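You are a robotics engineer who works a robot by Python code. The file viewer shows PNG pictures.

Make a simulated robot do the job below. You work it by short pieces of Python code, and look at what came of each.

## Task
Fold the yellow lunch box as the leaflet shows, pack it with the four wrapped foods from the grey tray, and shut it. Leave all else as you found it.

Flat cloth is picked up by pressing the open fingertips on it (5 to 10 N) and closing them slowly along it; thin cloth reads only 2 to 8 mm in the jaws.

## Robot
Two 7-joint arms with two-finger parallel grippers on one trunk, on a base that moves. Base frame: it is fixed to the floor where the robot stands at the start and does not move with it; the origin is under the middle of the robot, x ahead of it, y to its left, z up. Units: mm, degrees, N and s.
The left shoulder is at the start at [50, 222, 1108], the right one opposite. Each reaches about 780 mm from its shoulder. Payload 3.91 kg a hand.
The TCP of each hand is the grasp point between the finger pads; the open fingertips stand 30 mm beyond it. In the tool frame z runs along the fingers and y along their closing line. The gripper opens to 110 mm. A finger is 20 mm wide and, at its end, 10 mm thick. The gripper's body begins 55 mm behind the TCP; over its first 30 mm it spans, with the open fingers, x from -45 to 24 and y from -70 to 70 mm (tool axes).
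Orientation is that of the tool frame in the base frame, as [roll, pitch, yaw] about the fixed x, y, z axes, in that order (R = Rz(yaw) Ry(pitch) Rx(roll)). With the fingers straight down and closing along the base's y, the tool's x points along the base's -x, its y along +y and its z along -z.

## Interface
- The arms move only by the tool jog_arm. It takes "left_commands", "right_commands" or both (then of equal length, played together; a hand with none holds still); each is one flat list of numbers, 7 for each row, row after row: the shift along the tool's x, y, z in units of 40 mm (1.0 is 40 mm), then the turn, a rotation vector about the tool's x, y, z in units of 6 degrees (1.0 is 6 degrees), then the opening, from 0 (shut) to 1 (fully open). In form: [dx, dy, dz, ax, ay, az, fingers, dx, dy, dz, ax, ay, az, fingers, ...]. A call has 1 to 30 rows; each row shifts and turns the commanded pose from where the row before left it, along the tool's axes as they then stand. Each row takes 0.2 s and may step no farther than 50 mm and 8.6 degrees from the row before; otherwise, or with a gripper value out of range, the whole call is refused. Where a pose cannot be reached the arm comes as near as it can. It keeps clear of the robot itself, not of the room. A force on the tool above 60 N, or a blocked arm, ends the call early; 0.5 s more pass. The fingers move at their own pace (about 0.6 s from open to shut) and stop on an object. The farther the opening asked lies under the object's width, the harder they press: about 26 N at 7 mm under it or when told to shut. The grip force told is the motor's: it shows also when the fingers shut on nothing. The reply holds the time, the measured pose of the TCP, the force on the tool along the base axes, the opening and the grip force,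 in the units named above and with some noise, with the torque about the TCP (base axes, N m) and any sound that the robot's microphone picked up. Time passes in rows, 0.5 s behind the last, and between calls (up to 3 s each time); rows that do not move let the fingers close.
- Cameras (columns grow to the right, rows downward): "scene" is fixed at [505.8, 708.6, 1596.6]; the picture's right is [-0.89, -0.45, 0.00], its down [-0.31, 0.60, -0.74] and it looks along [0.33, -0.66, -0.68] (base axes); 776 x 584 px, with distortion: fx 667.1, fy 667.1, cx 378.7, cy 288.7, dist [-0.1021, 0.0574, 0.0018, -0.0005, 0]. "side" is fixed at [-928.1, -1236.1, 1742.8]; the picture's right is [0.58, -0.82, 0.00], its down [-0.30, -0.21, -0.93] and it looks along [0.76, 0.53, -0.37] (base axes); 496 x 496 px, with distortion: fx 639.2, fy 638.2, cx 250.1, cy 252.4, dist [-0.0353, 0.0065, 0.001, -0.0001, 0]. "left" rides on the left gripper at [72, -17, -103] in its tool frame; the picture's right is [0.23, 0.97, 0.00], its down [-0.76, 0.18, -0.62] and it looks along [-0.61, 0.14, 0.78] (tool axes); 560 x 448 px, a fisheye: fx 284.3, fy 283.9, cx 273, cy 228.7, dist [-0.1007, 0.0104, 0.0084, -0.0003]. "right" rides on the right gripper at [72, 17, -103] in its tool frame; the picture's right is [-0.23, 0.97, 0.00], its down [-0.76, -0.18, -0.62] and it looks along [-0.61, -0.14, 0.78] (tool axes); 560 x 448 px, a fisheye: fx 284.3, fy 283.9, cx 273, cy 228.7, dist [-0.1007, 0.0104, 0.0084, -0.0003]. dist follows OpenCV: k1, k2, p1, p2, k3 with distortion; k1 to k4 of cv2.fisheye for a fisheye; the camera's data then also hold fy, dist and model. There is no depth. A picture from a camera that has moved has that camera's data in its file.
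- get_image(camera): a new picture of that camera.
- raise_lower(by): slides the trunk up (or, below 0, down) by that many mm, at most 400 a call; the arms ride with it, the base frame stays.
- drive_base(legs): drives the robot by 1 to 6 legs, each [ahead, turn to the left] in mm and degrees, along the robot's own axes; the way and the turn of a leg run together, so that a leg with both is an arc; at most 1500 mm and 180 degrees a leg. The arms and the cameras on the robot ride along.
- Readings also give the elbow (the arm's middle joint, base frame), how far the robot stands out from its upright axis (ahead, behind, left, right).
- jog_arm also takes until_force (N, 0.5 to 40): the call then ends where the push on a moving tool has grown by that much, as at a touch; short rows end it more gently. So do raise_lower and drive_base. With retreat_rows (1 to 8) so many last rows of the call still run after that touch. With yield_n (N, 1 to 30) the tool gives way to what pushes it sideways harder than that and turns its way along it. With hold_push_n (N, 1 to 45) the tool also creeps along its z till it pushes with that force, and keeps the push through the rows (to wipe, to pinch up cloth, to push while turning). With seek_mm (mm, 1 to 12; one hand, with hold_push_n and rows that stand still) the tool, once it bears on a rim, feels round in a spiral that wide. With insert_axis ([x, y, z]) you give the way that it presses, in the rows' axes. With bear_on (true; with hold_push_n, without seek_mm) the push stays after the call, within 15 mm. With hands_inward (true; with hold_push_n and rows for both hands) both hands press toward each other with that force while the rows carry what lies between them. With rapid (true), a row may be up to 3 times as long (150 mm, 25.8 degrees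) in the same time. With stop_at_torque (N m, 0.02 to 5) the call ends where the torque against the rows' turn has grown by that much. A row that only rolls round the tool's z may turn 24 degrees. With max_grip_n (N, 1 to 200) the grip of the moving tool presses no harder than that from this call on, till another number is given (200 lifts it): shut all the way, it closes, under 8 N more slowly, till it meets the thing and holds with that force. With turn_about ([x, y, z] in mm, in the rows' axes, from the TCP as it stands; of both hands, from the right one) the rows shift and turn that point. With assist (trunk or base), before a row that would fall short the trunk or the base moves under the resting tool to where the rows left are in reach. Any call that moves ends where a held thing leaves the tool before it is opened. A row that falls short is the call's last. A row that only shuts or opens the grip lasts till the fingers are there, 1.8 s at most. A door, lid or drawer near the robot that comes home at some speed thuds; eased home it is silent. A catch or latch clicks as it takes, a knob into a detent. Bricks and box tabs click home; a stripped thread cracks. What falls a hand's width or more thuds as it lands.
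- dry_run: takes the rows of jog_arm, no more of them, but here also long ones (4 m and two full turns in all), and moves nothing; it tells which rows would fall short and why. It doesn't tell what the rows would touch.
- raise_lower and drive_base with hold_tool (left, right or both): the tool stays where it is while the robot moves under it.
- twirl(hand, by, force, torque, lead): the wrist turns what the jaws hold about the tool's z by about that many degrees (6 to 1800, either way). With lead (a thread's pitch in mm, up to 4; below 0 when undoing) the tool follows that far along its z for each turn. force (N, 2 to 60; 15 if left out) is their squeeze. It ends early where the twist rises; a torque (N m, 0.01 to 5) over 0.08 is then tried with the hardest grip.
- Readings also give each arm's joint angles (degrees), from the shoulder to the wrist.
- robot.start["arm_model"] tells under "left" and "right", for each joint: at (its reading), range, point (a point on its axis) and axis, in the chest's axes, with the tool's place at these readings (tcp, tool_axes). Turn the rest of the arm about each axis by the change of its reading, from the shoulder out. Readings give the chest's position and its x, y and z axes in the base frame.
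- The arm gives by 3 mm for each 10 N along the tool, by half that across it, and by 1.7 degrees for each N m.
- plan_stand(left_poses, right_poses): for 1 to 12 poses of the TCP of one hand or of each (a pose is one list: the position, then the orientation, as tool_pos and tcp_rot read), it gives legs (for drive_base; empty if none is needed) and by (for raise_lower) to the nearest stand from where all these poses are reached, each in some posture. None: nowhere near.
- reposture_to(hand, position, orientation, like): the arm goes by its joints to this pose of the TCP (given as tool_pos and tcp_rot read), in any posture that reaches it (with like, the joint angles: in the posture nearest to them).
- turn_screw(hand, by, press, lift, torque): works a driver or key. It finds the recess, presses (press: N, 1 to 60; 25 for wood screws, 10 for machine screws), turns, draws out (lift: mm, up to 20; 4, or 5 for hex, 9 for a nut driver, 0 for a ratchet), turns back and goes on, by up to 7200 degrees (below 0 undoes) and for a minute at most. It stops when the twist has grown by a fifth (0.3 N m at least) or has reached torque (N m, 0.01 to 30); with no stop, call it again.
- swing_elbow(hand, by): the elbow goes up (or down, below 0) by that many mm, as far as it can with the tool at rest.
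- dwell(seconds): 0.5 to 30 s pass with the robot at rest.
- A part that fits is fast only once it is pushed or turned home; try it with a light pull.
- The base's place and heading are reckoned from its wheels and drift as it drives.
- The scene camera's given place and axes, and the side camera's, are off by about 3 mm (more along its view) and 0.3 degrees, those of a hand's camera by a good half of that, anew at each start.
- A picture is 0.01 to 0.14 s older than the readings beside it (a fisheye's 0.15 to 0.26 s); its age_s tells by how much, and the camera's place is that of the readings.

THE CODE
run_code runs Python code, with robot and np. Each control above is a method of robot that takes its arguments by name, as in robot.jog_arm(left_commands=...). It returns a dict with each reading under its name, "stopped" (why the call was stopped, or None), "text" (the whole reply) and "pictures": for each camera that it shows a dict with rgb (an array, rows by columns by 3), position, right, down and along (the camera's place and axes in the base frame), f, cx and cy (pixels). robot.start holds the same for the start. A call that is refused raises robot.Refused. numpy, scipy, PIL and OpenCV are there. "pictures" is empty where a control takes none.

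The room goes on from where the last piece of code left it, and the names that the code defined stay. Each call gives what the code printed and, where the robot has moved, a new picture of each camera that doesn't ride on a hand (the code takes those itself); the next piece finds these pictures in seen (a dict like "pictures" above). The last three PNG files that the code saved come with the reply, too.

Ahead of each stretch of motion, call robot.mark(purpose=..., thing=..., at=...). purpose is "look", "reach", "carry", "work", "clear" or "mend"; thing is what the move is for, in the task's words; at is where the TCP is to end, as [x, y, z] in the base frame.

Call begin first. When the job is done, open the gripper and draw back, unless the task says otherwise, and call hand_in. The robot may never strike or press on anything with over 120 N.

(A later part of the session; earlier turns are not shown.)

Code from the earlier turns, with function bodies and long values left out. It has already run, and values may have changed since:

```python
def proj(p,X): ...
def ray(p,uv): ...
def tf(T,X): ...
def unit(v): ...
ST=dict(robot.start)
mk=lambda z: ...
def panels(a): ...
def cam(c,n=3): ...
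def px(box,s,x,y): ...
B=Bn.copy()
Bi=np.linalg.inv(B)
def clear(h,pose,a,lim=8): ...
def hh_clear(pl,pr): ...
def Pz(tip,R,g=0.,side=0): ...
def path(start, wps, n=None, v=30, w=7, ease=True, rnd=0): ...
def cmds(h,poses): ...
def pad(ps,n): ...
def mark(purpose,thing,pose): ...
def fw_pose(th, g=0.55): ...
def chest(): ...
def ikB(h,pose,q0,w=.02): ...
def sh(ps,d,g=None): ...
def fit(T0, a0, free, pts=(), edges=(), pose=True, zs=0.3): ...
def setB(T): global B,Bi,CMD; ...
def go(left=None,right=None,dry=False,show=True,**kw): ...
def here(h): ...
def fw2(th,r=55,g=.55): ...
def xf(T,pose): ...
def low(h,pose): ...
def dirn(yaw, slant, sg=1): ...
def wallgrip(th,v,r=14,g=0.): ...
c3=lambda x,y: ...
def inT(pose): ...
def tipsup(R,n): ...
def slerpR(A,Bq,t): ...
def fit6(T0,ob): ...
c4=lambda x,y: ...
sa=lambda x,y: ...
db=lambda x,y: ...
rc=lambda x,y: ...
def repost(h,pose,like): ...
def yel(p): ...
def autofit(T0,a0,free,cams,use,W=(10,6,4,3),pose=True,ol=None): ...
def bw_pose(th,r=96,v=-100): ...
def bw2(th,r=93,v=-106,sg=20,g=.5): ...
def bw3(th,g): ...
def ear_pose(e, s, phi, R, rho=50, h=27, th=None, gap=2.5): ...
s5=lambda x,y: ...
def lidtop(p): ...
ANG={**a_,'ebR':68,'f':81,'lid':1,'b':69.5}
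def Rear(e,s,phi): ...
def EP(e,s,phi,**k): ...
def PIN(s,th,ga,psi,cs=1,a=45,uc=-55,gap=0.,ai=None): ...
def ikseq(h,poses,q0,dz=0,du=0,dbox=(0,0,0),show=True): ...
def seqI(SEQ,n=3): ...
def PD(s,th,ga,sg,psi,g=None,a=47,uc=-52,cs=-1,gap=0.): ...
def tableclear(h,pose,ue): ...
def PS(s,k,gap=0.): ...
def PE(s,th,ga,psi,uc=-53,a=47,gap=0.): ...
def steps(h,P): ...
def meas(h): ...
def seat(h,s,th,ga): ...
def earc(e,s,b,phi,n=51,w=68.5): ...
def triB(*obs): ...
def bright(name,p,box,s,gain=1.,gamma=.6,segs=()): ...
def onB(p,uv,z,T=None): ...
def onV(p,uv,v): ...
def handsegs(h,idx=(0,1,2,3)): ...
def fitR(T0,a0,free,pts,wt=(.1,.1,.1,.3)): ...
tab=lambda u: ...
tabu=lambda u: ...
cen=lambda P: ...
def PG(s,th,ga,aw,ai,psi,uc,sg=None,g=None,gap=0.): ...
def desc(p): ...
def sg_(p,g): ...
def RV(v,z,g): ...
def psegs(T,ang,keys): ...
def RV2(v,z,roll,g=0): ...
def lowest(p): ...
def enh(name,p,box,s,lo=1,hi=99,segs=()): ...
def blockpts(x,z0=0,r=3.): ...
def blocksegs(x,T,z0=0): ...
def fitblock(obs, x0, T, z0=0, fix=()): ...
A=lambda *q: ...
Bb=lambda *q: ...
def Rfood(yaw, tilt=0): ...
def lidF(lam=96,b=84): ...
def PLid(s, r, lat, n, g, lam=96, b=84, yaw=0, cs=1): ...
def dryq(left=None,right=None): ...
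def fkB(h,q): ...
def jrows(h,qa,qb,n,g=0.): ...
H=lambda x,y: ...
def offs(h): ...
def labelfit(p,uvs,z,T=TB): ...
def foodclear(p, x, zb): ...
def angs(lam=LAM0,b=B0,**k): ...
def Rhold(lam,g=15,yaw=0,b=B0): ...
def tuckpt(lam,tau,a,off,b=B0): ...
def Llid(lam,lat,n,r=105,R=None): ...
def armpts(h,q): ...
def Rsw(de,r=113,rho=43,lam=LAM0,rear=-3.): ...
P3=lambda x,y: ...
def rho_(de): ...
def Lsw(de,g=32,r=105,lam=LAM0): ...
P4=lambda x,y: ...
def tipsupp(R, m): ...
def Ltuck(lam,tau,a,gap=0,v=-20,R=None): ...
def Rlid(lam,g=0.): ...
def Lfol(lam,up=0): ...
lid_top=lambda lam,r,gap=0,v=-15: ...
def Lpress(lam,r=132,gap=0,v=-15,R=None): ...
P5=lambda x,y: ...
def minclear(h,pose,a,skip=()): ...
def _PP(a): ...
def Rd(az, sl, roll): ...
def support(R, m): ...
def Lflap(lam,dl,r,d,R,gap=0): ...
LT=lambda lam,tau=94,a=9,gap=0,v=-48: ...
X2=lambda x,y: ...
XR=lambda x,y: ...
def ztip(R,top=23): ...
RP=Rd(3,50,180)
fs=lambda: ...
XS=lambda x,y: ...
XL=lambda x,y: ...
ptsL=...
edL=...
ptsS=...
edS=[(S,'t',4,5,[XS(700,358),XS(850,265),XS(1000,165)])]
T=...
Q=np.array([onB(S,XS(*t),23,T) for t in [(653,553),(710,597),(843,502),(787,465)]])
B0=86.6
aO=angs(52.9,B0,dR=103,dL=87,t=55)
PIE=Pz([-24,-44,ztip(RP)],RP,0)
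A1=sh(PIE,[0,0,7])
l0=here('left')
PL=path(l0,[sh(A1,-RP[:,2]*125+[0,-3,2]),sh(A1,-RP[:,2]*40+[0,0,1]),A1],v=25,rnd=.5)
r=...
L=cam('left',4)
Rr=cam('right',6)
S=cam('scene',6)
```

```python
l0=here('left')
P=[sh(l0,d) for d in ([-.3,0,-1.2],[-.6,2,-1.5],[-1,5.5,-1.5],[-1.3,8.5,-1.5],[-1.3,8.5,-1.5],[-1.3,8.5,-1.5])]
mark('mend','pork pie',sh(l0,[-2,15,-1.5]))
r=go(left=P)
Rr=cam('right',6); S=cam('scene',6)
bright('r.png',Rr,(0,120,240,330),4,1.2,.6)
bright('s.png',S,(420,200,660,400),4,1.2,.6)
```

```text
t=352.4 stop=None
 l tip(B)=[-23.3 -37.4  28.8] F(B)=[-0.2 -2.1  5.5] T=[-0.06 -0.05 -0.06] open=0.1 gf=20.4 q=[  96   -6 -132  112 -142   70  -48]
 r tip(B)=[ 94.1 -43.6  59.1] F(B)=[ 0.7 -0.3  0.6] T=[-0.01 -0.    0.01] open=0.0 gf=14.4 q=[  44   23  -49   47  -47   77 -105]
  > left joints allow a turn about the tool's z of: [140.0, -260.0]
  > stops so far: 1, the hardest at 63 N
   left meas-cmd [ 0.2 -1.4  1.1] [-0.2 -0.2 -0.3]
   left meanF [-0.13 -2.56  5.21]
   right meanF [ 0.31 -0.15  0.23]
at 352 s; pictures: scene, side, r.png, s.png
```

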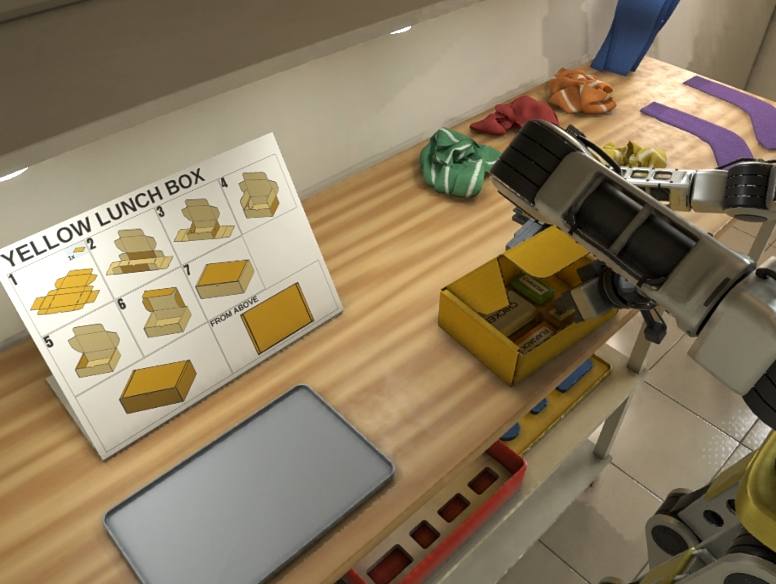

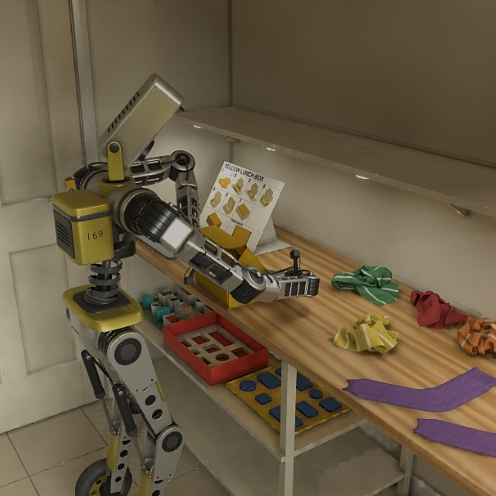

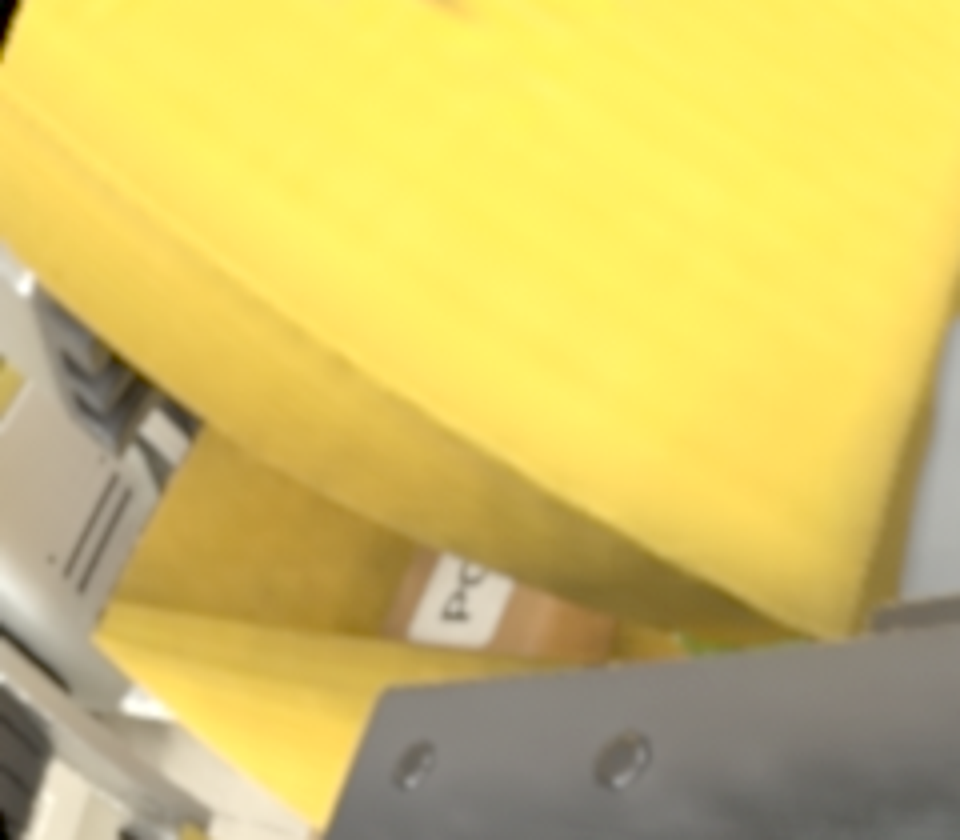

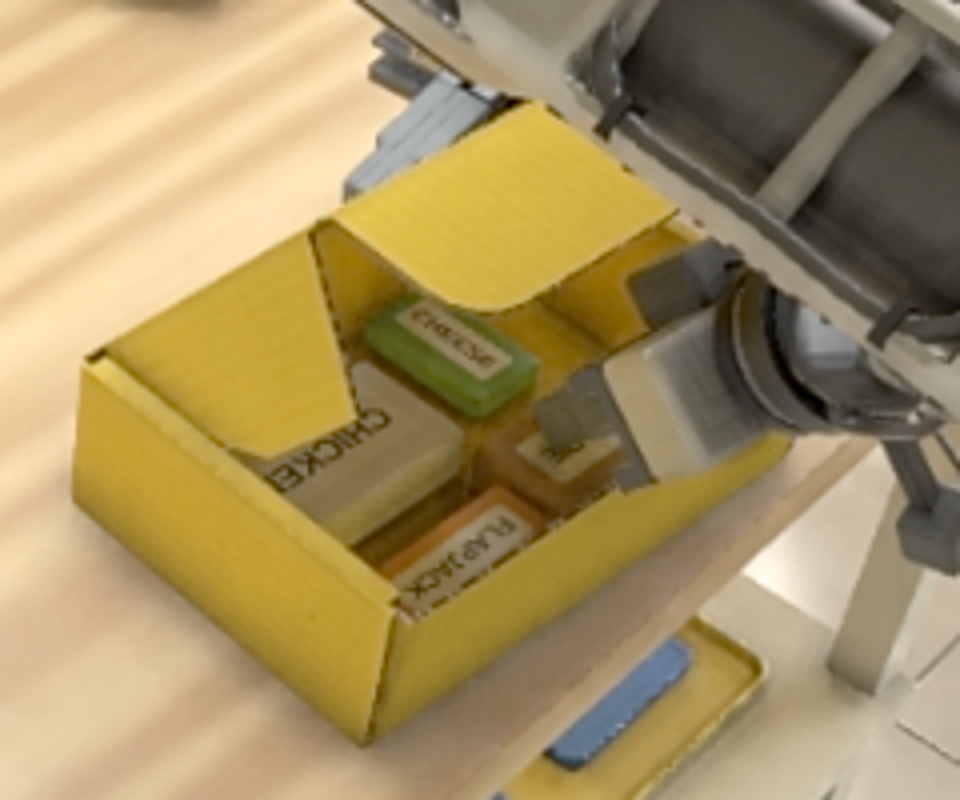

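```python
P=[sh(l0,d) for d in ([-1.8,11.5,-1.4],[-2.3,14.5,-1.4],[-2.5,15.7,-1.4],[-2.5,15.7,-1.0])]
e=P[-1]; U1=sh(e,[0,-1,9])
E2=Pz([-116,-42,190],RP,0)
P2=path(e,[U1,sh(U1,-RP[:,2]*45),sh(U1,-RP[:,2]*125+[0,-5,8]),E2],v=27,rnd=.25)
P2=[sh(e,[0,-.5,4])]+path(sh(e,[0,-.5,4]),[U1,sh(U1,-RP[:,2]*45),sh(U1,-RP[:,2]*125+[0,-5,8]),E2],v=27,rnd=.3)
for p in P2: print(desc(p),clear('left',p,aO,12))
r=go(left=P+P2)
L=cam('left',6); Rr=cam('right',6); S=cam('scene',8)
bright('r.png',Rr,(0,120,240,330),4,1.2,.6)
bright('l.png',L,(0,0,560,448),2,1.1,.7,segs=psegs(B,aO,['lid','f','t','dR','dL']))
bright('s.png',S,(420,200,660,400),5,1.2,.6)
```

```text
tip [-24.8 -29.1  32.1] z [ 0.64 -0.04 -0.77] x [-0.77  0.04 -0.64] g 0.0 ['fin+/f 9', 'fin-/f 9']
tip [-30.2 -29.3  43.6] z [ 0.64 -0.04 -0.77] x [-0.77  0.04 -0.64] g 0.0 ['fin-/f 12', 'lump/t 12']
tip [-46.  -28.5  62.4] z [ 0.64 -0.04 -0.77] x [-0.77  0.04 -0.64] g 0.0 ['fin-/f 12', 'lump/t 12']
tip [-61.2 -28.4  81.7] z [ 0.64 -0.04 -0.77] x [-0.77  0.04 -0.64] g 0.0 []
tip [-75.8 -29.1 101.4] z [ 0.64 -0.04 -0.77] x [-0.77  0.04 -0.64] g 0.0 []
tip [-90.4 -29.7 121.2] z [ 0.64 -0.04 -0.77] x [-0.77  0.04 -0.64] g 0.0 []
tip [-104.2  -30.9  141.2] z [ 0.64 -0.04 -0.77] x [-0.77  0.04 -0.64] g 0.0 []
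tip [-110.3  -35.9  164.3] z [ 0.64 -0.03 -0.77] x [-0.77  0.04 -0.64] g 0.0 []
tip [-114.2  -40.1  181.8] z [ 0.64 -0.03 -0.77] x [-0.77  0.04 -0.64] g 0.0 []
tip [-116.  -42.  190.] z [ 0.64 -0.03 -0.77] x [-0.76  0.04 -0.64] g 0.0 []
t=355.8 stop=None
 l tip(B)=[-115.5  -43.3  190.1] F(B)=[0.4 0.3 0. ] T=[ 0.01 -0.02  0.02] open=0.1 gf=20.4 q=[ 116   -3 -105  135 -114   86  -48]
 r tip(B)=[ 94.3 -43.2  59.1] F(B)=[-0.2  0.9  0.4] T=[ 0.01  0.03 -0.01] open=0.0 gf=13.6 q=[  44   23  -49   47  -47   77 -105]
  > left joints allow a turn about the tool's z of: [140.0, -230.0]
  > stops so far: 1, the hardest at 63 N
   left meas-cmd [ 0.5 -1.5  0.2] [0.3 0.1 0.1]
at 356 s; pictures: scene, side, r.png, l.png, s.png
```

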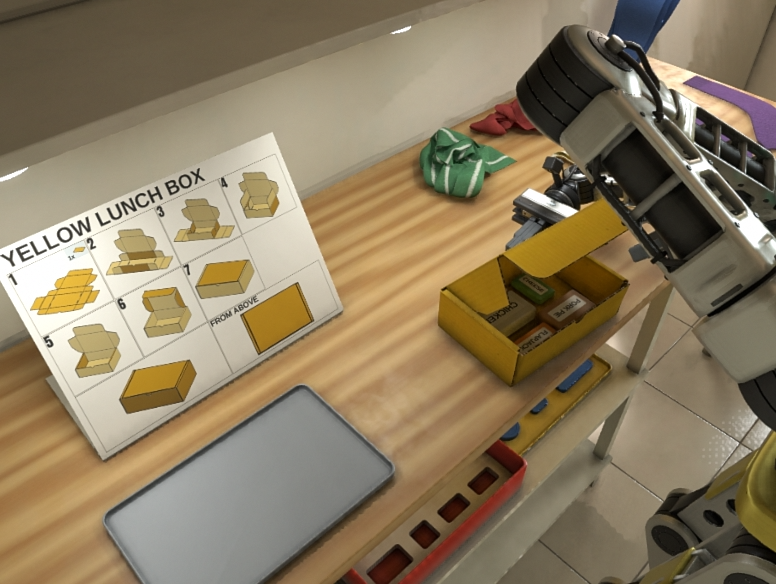

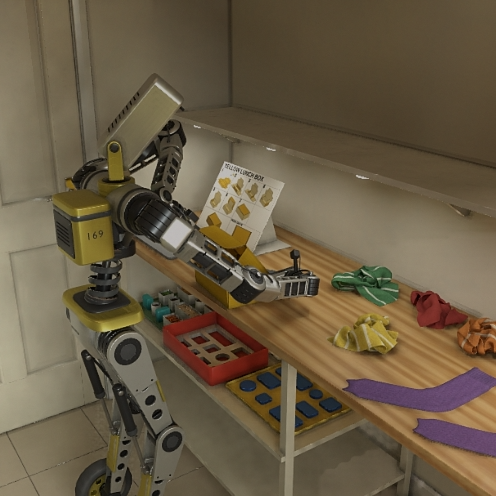

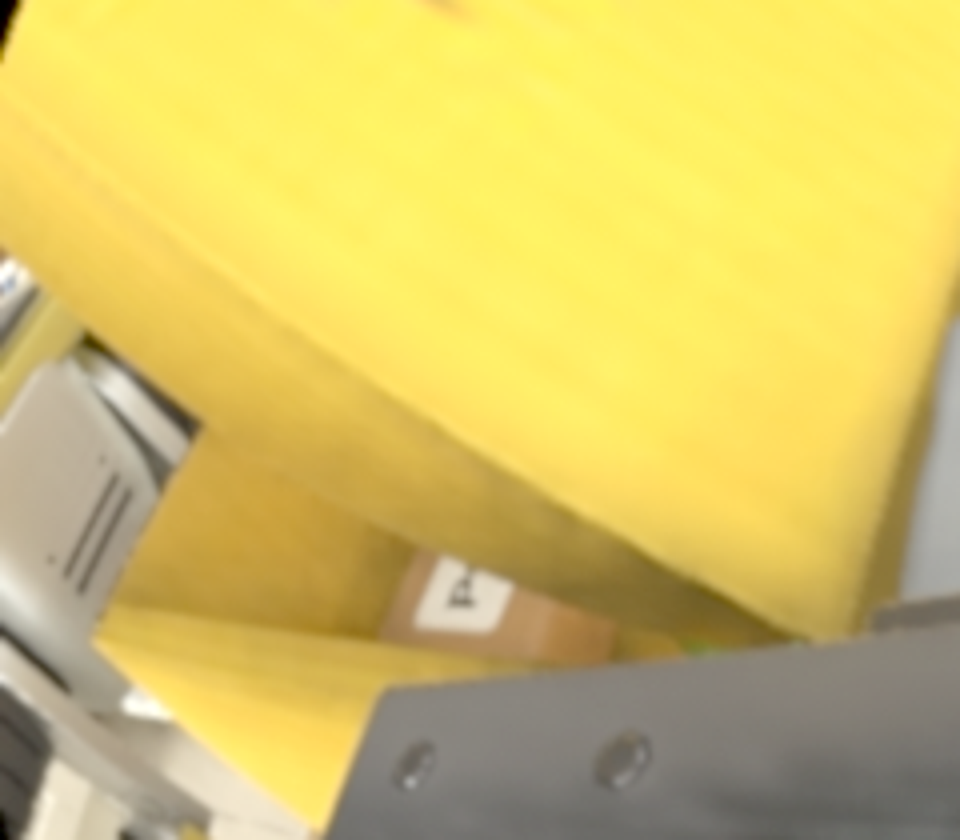

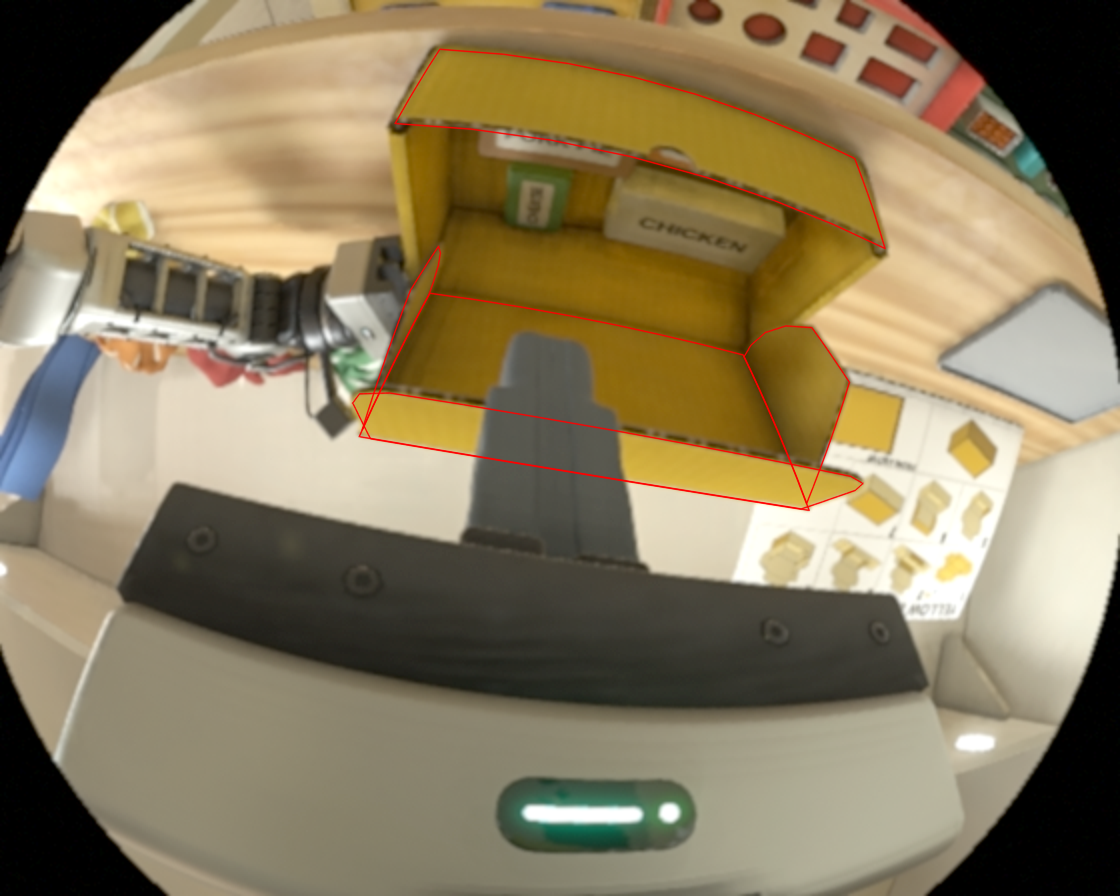

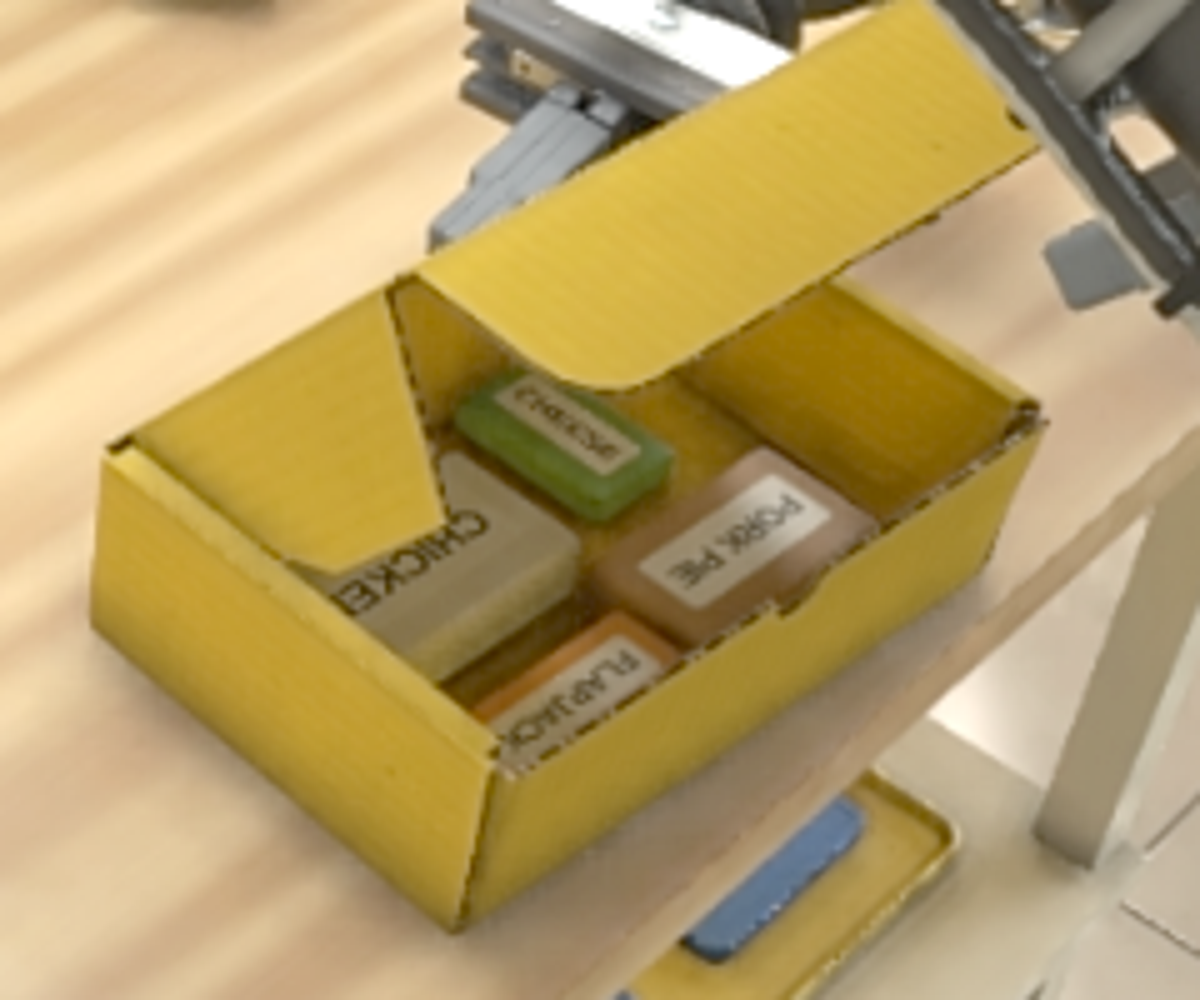

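```python
Q=np.array([onB(S,XS(*t),23) for t in [(638,565),(696,607),(830,513),(773,473)]]); print(Q.mean(0),np.round(Q,1).tolist())
bx=(180,20,440,240)
bright('l2.png',L,bx,5,1.2,.6)
print(np.round(panels(aO)['dR'][4:6],1))
for dl in (101,103,105,108):
    a=angs(8,B0,dR=dl); print(dl,np.round(panels(a)['dR'][4:6],1).tolist())
```

```text
[-34.96 -46.2   23.  ] [[-23.7, -12.4, 23.0], [-47.4, -12.6, 23.0], [-46.2, -79.8, 23.0], [-22.5, -80.0, 23.0]]
[[ -7.8 -98.2  90.2]
 [-42.8 -98.2 136.4]]
101 [[6.3, -100.4, 20.7], [-51.1, -100.4, 28.8]]
103 [[6.4, -98.2, 21.1], [-51.1, -98.2, 29.2]]
105 [[6.5, -96.1, 21.7], [-51.0, -96.1, 29.7]]
108 [[6.6, -92.9, 22.6], [-50.8, -92.9, 30.7]]
at 356 s; pictures: l2.png
```

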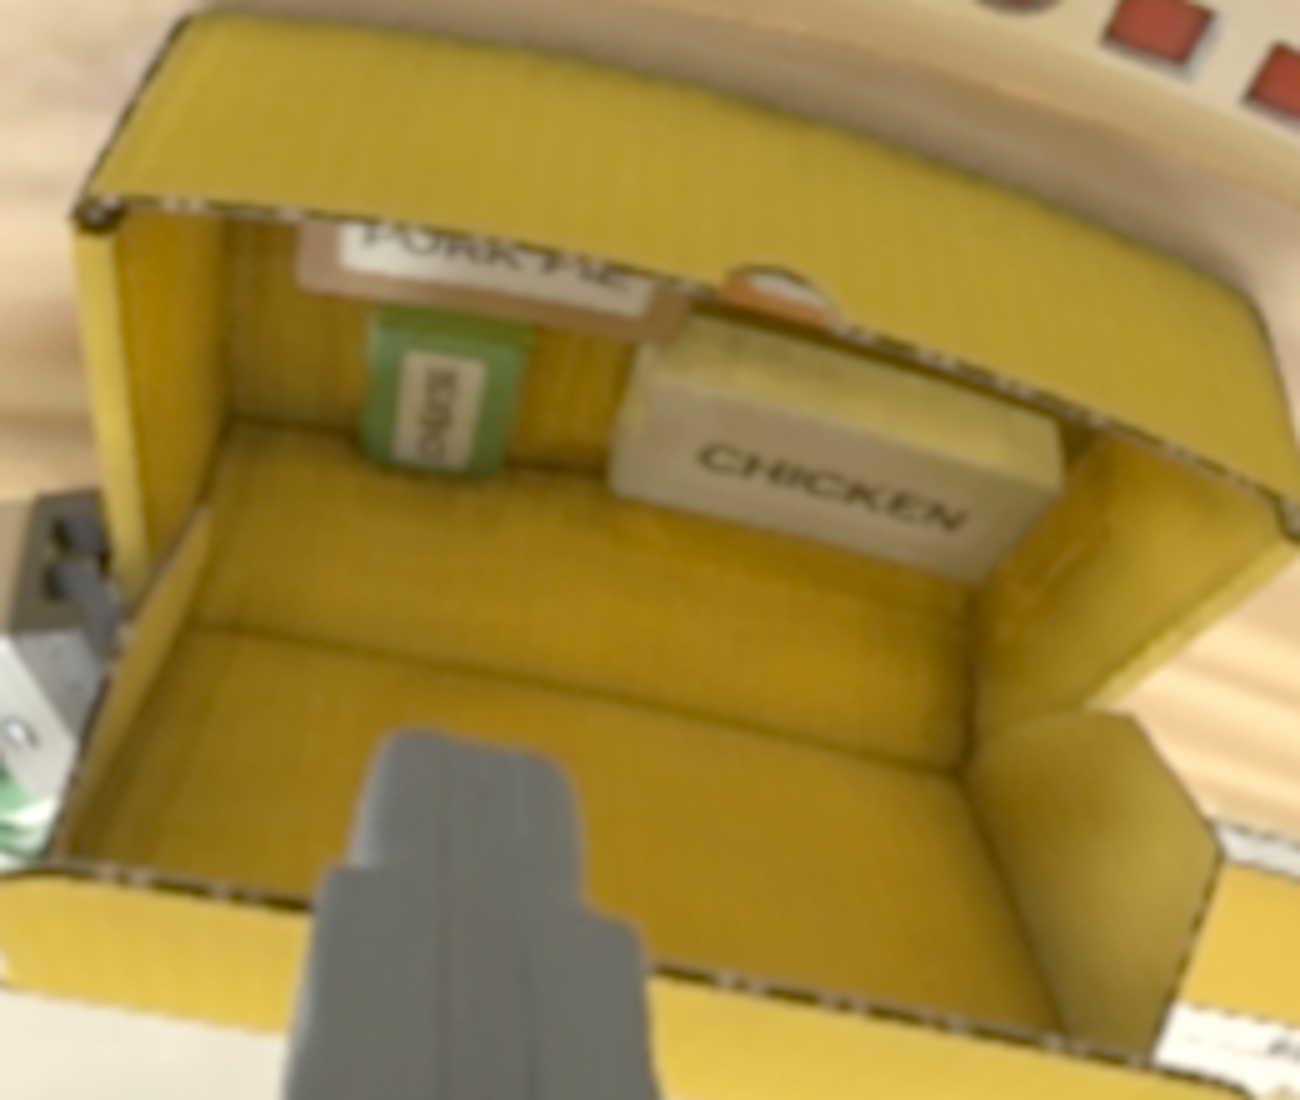

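```python
XL=lambda x,y:px((180,20),5,x,y); XR4=lambda x,y:px((0,120),4,x,y)
print('pie corner',np.round(onB(L,XL(298,285),21.5),1),'label',np.round(onB(L,XL(340,268),23),1),np.round(onB(Rr,XR4(415,628),23),1),np.round(onB(Rr,XR4(495,632),23),1))
print('inner wall foot',np.round(onB(L,XL(228,300),0),1),'left: chicken',np.round(onB(L,XL(1063,490),27),1))
for dl in (99,101,103,105,107):
    a=dict(aO,dR=dl); Pn=panels(a); o=[]
    for p,i,j,uvs in ((L,4,5,[XL(205,508),XL(130,632)]),(L,5,6,[XL(105,690),XL(72,790)]),(Rr,4,5,[XR4(84,328),XR4(205,423)]),(Rr,3,4,[XR4(425,548),XR4(515,582)])):
        A_,B_=tf(B,Pn['dR'][i])-p['position'],tf(B,Pn['dR'][j])-p['position']; n=unit(np.cross(A_,B_)); o+=[round(float(p['f']*(ray(p,uv)@n)),1) for uv in uvs]
    print(dl,o)
bright('l2.png',L,(180,80,260,220),8,1.2,.6,segs=psegs(B,aO,['dR']))
```

```text
pie corner [-11.  -90.8  21.5] label [-20.8 -81.2  23. ] [-41.4 -86.9  23. ] [-17.1 -86.3  23. ]
inner wall foot [  22.3 -113.2    0. ] left: chicken [ -9.6 101.6  27. ]
99 [-5.0, -6.6, -5.0, -4.2, -1.5, -1.1, -3.8, -2.9]
101 [-3.0, -4.2, -3.0, -2.8, -5.1, -4.9, -7.0, -5.8]
103 [-1.0, -1.7, -0.9, -1.5, -8.7, -8.7, -10.2, -8.7]
105 [1.1, 0.9, 1.2, -0.1, -12.3, -12.5, -13.4, -11.6]
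107 [3.1, 3.4, 3.3, 1.2, -15.8, -16.3, -16.6, -14.5]
at 356 s; pictures: l2.png
```

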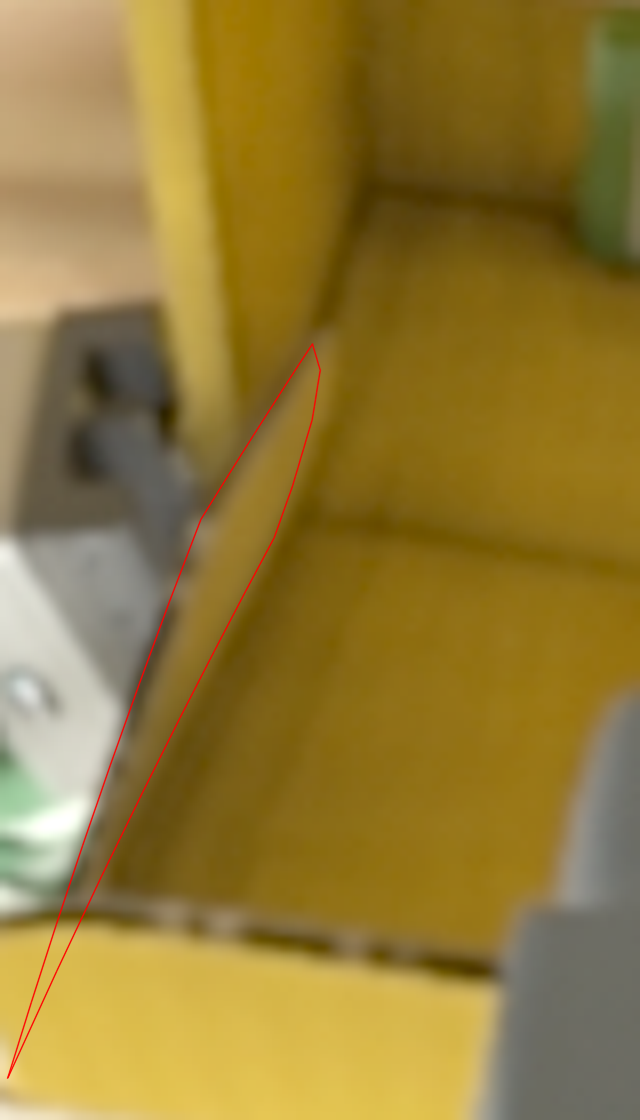

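```python
bright('s.png',S,(585,230,625,255),20,1.2,.6)
print(triB((S,XS(937,215)),(L,XL(126,634))))
print(triB((S,XS(773,473)),(L,XL(340,268))), triB((S,XS(773,473)),(L,XL(340,268)),(Rr,XR4(495,632))))
print(triB((S,XS(638,565)),(L,XL(645,318))))
print('lid corners',triB((S,XS(392,288)),(L,px((0,0),2,806,505))))
print('f corners',triB((S,XS(1040,420)),(L,XL(92,200))),triB((S,XS(510,772)),(L,px((0,0),2,887,247))))
```

```text
(array([-43.52, -96.91, 137.48]), [1.4, 1.4])
(array([-21.58, -80.91,  23.02]), [0.6, 0.5]) (array([-20.12, -83.46,  20.44]), [0.5, 2.1, 1.6])
(array([-24.01, -11.69,  24.11]), [0.2, 0.2])
lid corners (array([ -8.96, 112.84, 192.93]), [1.8, 1.3])
f corners (array([ -84.66, -119.76,   69.95]), [0.7, 0.7]) (array([-84.55, 122.29,  71.48]), [0.3, 0.2])
at 356 s; pictures: s.png
```

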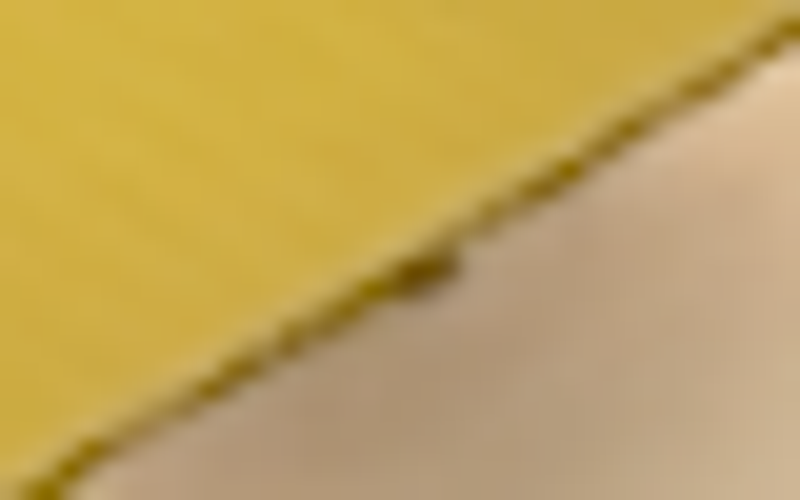

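```python
def LTk(lam,tau,aU=25,gap=None,v=-46,R=RP):
    ph=lam-tau+90; sl=np.degrees(np.arcsin(-R[2,2])); low=ph>sl
    ac=(aU+14 if low else aU)+3*np.radians(ph-sl)
    if gap is None: gap=-.5*(3*(tau-55)+12)/(aU+14/(1+np.exp(-(ph-sl)/5)))
    c,m=tuckpt(lam,tau,ac,4.5+gap,B0); p=c-R@np.array([7 if low else -7,0,-3.]); p[1]=v
    return Pz(p,R,0)
seq=[(52.9,55),(50,62),(46,72),(42,82),(38,92),(34,100),(31,105),(26,104),(21,102),(16,99)]
for l,t in seq:
    p=LTk(l,t); a=angs(l,B0,dR=104,dL=88,t=t); print(l,t,desc(p),np.round(panels(a)['t'][4]),clear('left',p,a,8))
l0=here('left'); C0=LTk(52.9,55,gap=0)
PA=path(l0,[Pz([-103,-44,214],RP,0),sh(C0,[-14,0,17]),sh(C0,[0,0,3])],v=22,rnd=.5)
PA+=[LTk(*x) for x in [(52,57),(50,62),(47,69.5),(44,77),(41,84.5),(38,92),(35,98),(32.5,102.5),(31,105)]]
PA+=[PA[-1]]*2
for p in PA[:7]: print(desc(p),clear('left',p,aO,12))
print(steps('left',PA)); ikseq('left',PA[::3],ST['left_joint angles']); print(dryq(PA))
```

```text
52.9 55 tip [-44.8 -46.  200.9] z [ 0.64 -0.03 -0.77] x [-0.76  0.04 -0.64] g 0.0 [-80.  88. 194.] ['tip+/t 0', 'tip-/t 0']
50 62 tip [-50.2 -46.  188.8] z [ 0.64 -0.03 -0.77] x [-0.76  0.04 -0.64] g 0.0 [-85.  88. 178.] ['tip+/t -0', 'tip-/t 0']
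46 72 tip [-55.2 -46.  171.8] z [ 0.64 -0.03 -0.77] x [-0.76  0.04 -0.64] g 0.0 [-87.  88. 154.] ['tip+/t -1', 'tip-/t -0']
42 82 tip [-57.2 -46.  155.4] z [ 0.64 -0.03 -0.77] x [-0.76  0.04 -0.64] g 0.0 [-86.  88. 133.] ['tip+/t -1', 'tip-/t -1']
38 92 tip [-59.1 -46.  142.4] z [ 0.64 -0.03 -0.77] x [-0.76  0.04 -0.64] g 0.0 [-80.  88. 113.] ['tip+/t -2', 'tip-/t -1']
34 100 tip [-60.5 -46.  131.1] z [ 0.64 -0.03 -0.77] x [-0.76  0.04 -0.64] g 0.0 [-74.  88.  97.] ['tip+/t -2', 'tip-/t -2']
31 105 tip [-61.5 -46.  123.2] z [ 0.64 -0.03 -0.77] x [-0.76  0.04 -0.64] g 0.0 [-69.  88.  87.] ['tip+/t -3', 'tip-/t -2']
26 104 tip [-66.4 -46.  111. ] z [ 0.64 -0.03 -0.77] x [-0.76  0.04 -0.64] g 0.0 [-71.  88.  74.] ['tip+/t -2', 'tip-/t -2']
21 102 tip [-70.7 -46.   98.5] z [ 0.64 -0.03 -0.77] x [-0.76  0.04 -0.64] g 0.0 [-73.  88.  60.] ['tip+/t -2', 'tip-/t -2']
16 99 tip [-74.4 -46.   85.6] z [ 0.64 -0.03 -0.77] x [-0.76  0.04 -0.64] g 0.0 [-75.  88.  47.] ['tip+/f 7', 'tip-/f 6', 'tip+/t -2', 'tip-/t -2']
tip [-110.9  -42.8  199.5] z [ 0.64 -0.03 -0.77] x [-0.76  0.04 -0.64] g 0.0 []
tip [-98.9 -44.1 212.9] z [ 0.64 -0.03 -0.77] x [-0.76  0.04 -0.64] g 0.0 []
tip [-80.2 -45.  216.1] z [ 0.64 -0.03 -0.77] x [-0.76  0.04 -0.64] g 0.0 []
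tip [-61.3 -45.8 216. ] z [ 0.64 -0.03 -0.77] x [-0.76  0.04 -0.64] g 0.0 []
tip [-49.7 -46.  209. ] z [ 0.64 -0.03 -0.77] x [-0.76  0.04 -0.64] g 0.0 ['tip+/t 8', 'tip-/t 7']
tip [-44.8 -46.  204.1] z [ 0.64 -0.03 -0.77] x [-0.76  0.04 -0.64] g 0.0 ['tip+/t 3', 'tip-/t 3']
tip [-46.6 -46.  197.3] z [ 0.64 -0.03 -0.77] x [-0.76  0.04 -0.64] g 0.0 ['tip+/t -2', 'tip-/t -3']
[(11, np.float64(0.0)), (18, np.float64(0.0)), (19, np.float64(0.0)), (19, np.float64(0.0)), (14, np.float64(0.0)), (7, np.float64(0.0)), (7, np.float64(0.0)), (9, np.float64(0.0)), (13, np.float64(0.0)), (13, np.float64(0.0)), (12, np.float64(0.0)), (10, np.float64(0.0)), (9, np.float64(0.0)), (7, np.float64(0.0)), (4, np.float64(0.0)), (0, np.float64(0.0)), (0, np.float64(0.0))]
   [ 116   -1 -104  135 -113   86  -49] 0
   [ 117    4 -104  128 -113   81  -61] 0
   [ 115    4 -108  125 -117   79  -61] 0
   [ 111    1 -112  126 -122   80  -56] 0
   [ 107   -1 -116  126 -127   80  -52] 0
   [ 106   -2 -117  125 -129   80  -51] 0
every row is in reach
at 356 s; pictures: scene, side
```

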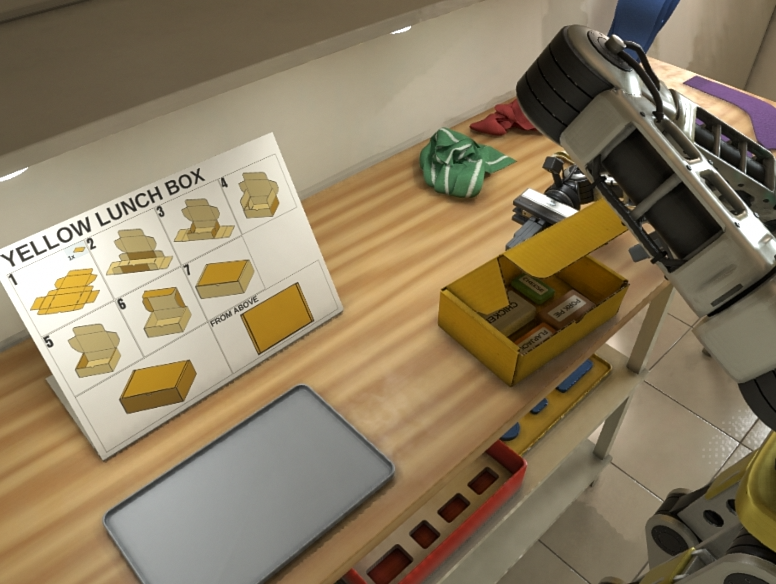

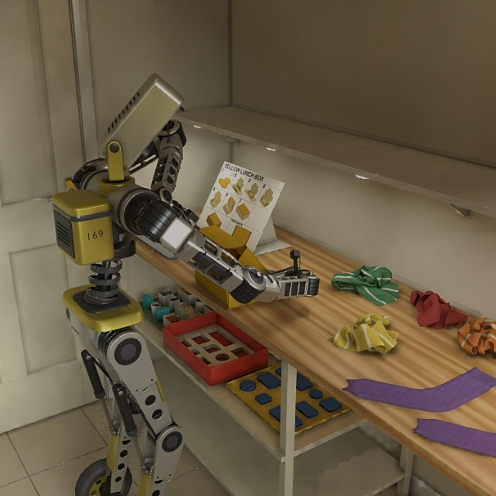

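```python
PA=PA[:-4]+[LTk(33,101.5)]*3
mark('work','yellow lunch box lid',PA[-1])
r=go(left=PA)
L=cam('left',6); Rr=cam('right',4); S=cam('scene',6)
a=angs(33,B0,dR=104,dL=88,t=101.5)
bright('l.png',L,(0,0,560,448),2,1.1,.7,segs=psegs(B,a,['lid','f','t']))
bright('s.png',S,(420,200,660,400),5,1.2,.6,segs=psegs(B,a,['t','dL','f']))
```

```text
t=359.0 stop=None
 l tip(B)=[-64.7 -46.7 129.6] F(B)=[-8.5  1.4  4.2] T=[0.   0.   0.05] open=0.1 gf=20.6 q=[ 106   -2 -116  125 -128   80  -52]
 r tip(B)=[ 95.5 -43.8  59.3] F(B)=[5.3 0.2 0.4] T=[-0.01  0.04 -0.01] open=0.0 gf=13.5 q=[  44   23  -49   46  -47   77 -105]
  > left joints allow a turn about the tool's z of: [110.0, -270.0]
  > stops so far: 1, the hardest at 63 N
   left meas-cmd [-3.7 -0.8  1.2] [ 0.2  0.2 -0.1]
   left meanF [-8.32  0.92  4.21]
   right meanF [ 5.01 -0.19 -0.06]
at 359 s; pictures: scene, side, l.png, s.png
```

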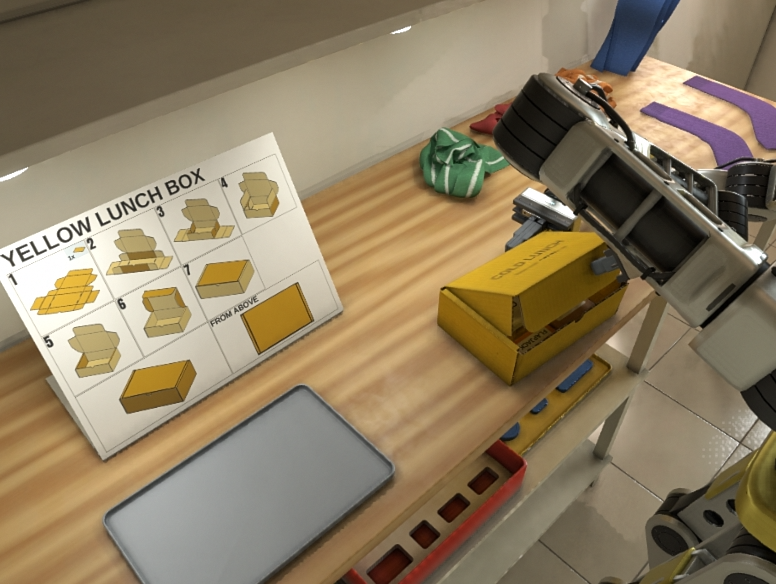

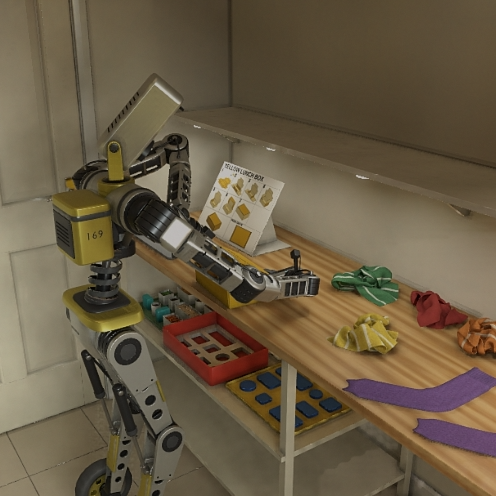

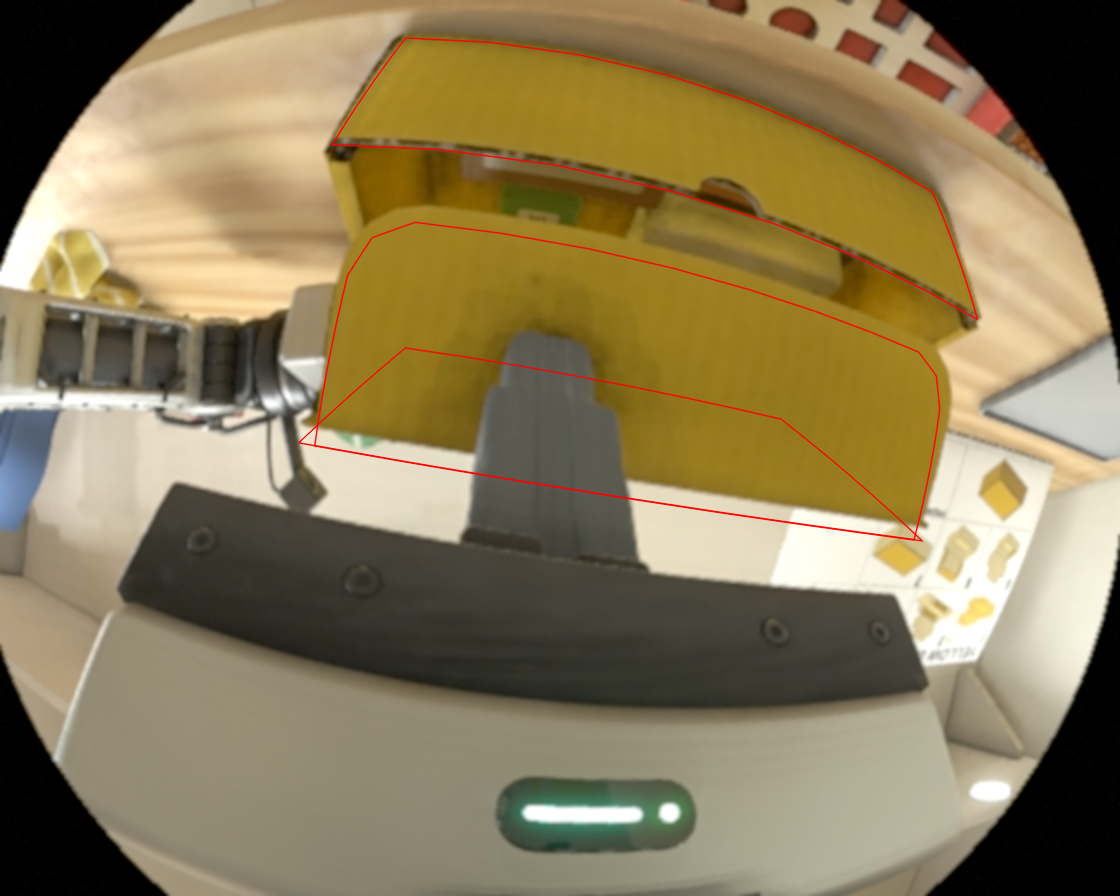

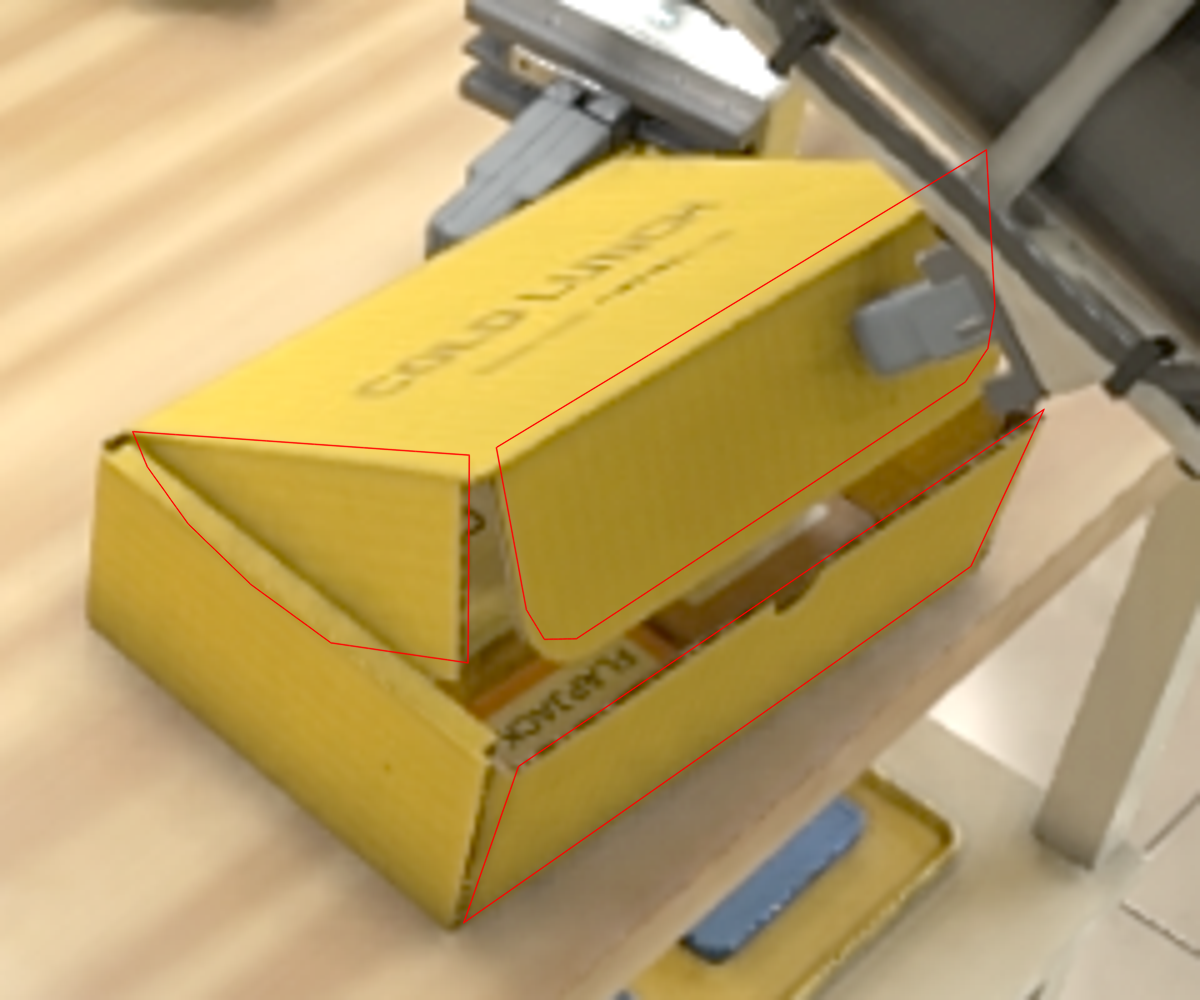

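```python
pts=[(L,'f',3,X2(330,147)),(L,'f',2,X2(975,319)),(L,'f',0,X2(403,37)),(L,'f',1,X2(933,192)),(L,'lid',3,X2(305,424)),(L,'lid',2,X2(924,524)),
     (S,'f',2,XS(507,770)),(S,'f',3,XS(1040,420)),(S,'sL',0,XS(455,928)),(S,'sL',1,XS(90,622)),(S,'sL',2,XS(104,452)),(S,'sL',3,XS(489,762)),(S,'dL',6,XS(462,483)),(S,'t',1,XS(497,476))]
ed=[(L,'t',4,5,[X2(430,205),X2(600,232),X2(750,275),X2(900,330)]),(S,'t',4,5,[XS(600,648),XS(800,515),XS(950,410)]),(L,'f',2,3,[X2(450,146),X2(600,172),X2(850,250)]),(L,'t',0,1,[X2(400,440),X2(700,490),X2(850,513)])]
T,a1=fit(B,a,['lid','t','b','f'],pts=pts,edges=ed,zs=.6); lam=180-a1['b']-a1['lid']; Pn=panels(a1)
print('lam',lam,'tuck tip',np.round(Pn['t'][4:6],1),'wall top',np.round(Pn['f'][2],1), 'crease',np.round(Pn['t'][0],1))
bright('l.png',L,(140,0,500,280),3,1.1,.7,segs=psegs(T,a1,['lid','f','t']))
```

```text
dpose [ 0.62  0.43 -0.03 -0.57] {'lid': 64.4, 't': 97.2, 'b': 84.8, 'f': 84.5} rms 0.99
lam 30.755442587444207 tuck tip [[-76.1  88.   88.9]
 [-76.1 -88.   88.9]] wall top [-85.5 120.   73.2] crease [ -48.5 -107.   152.2]
at 359 s; pictures: l.png
```

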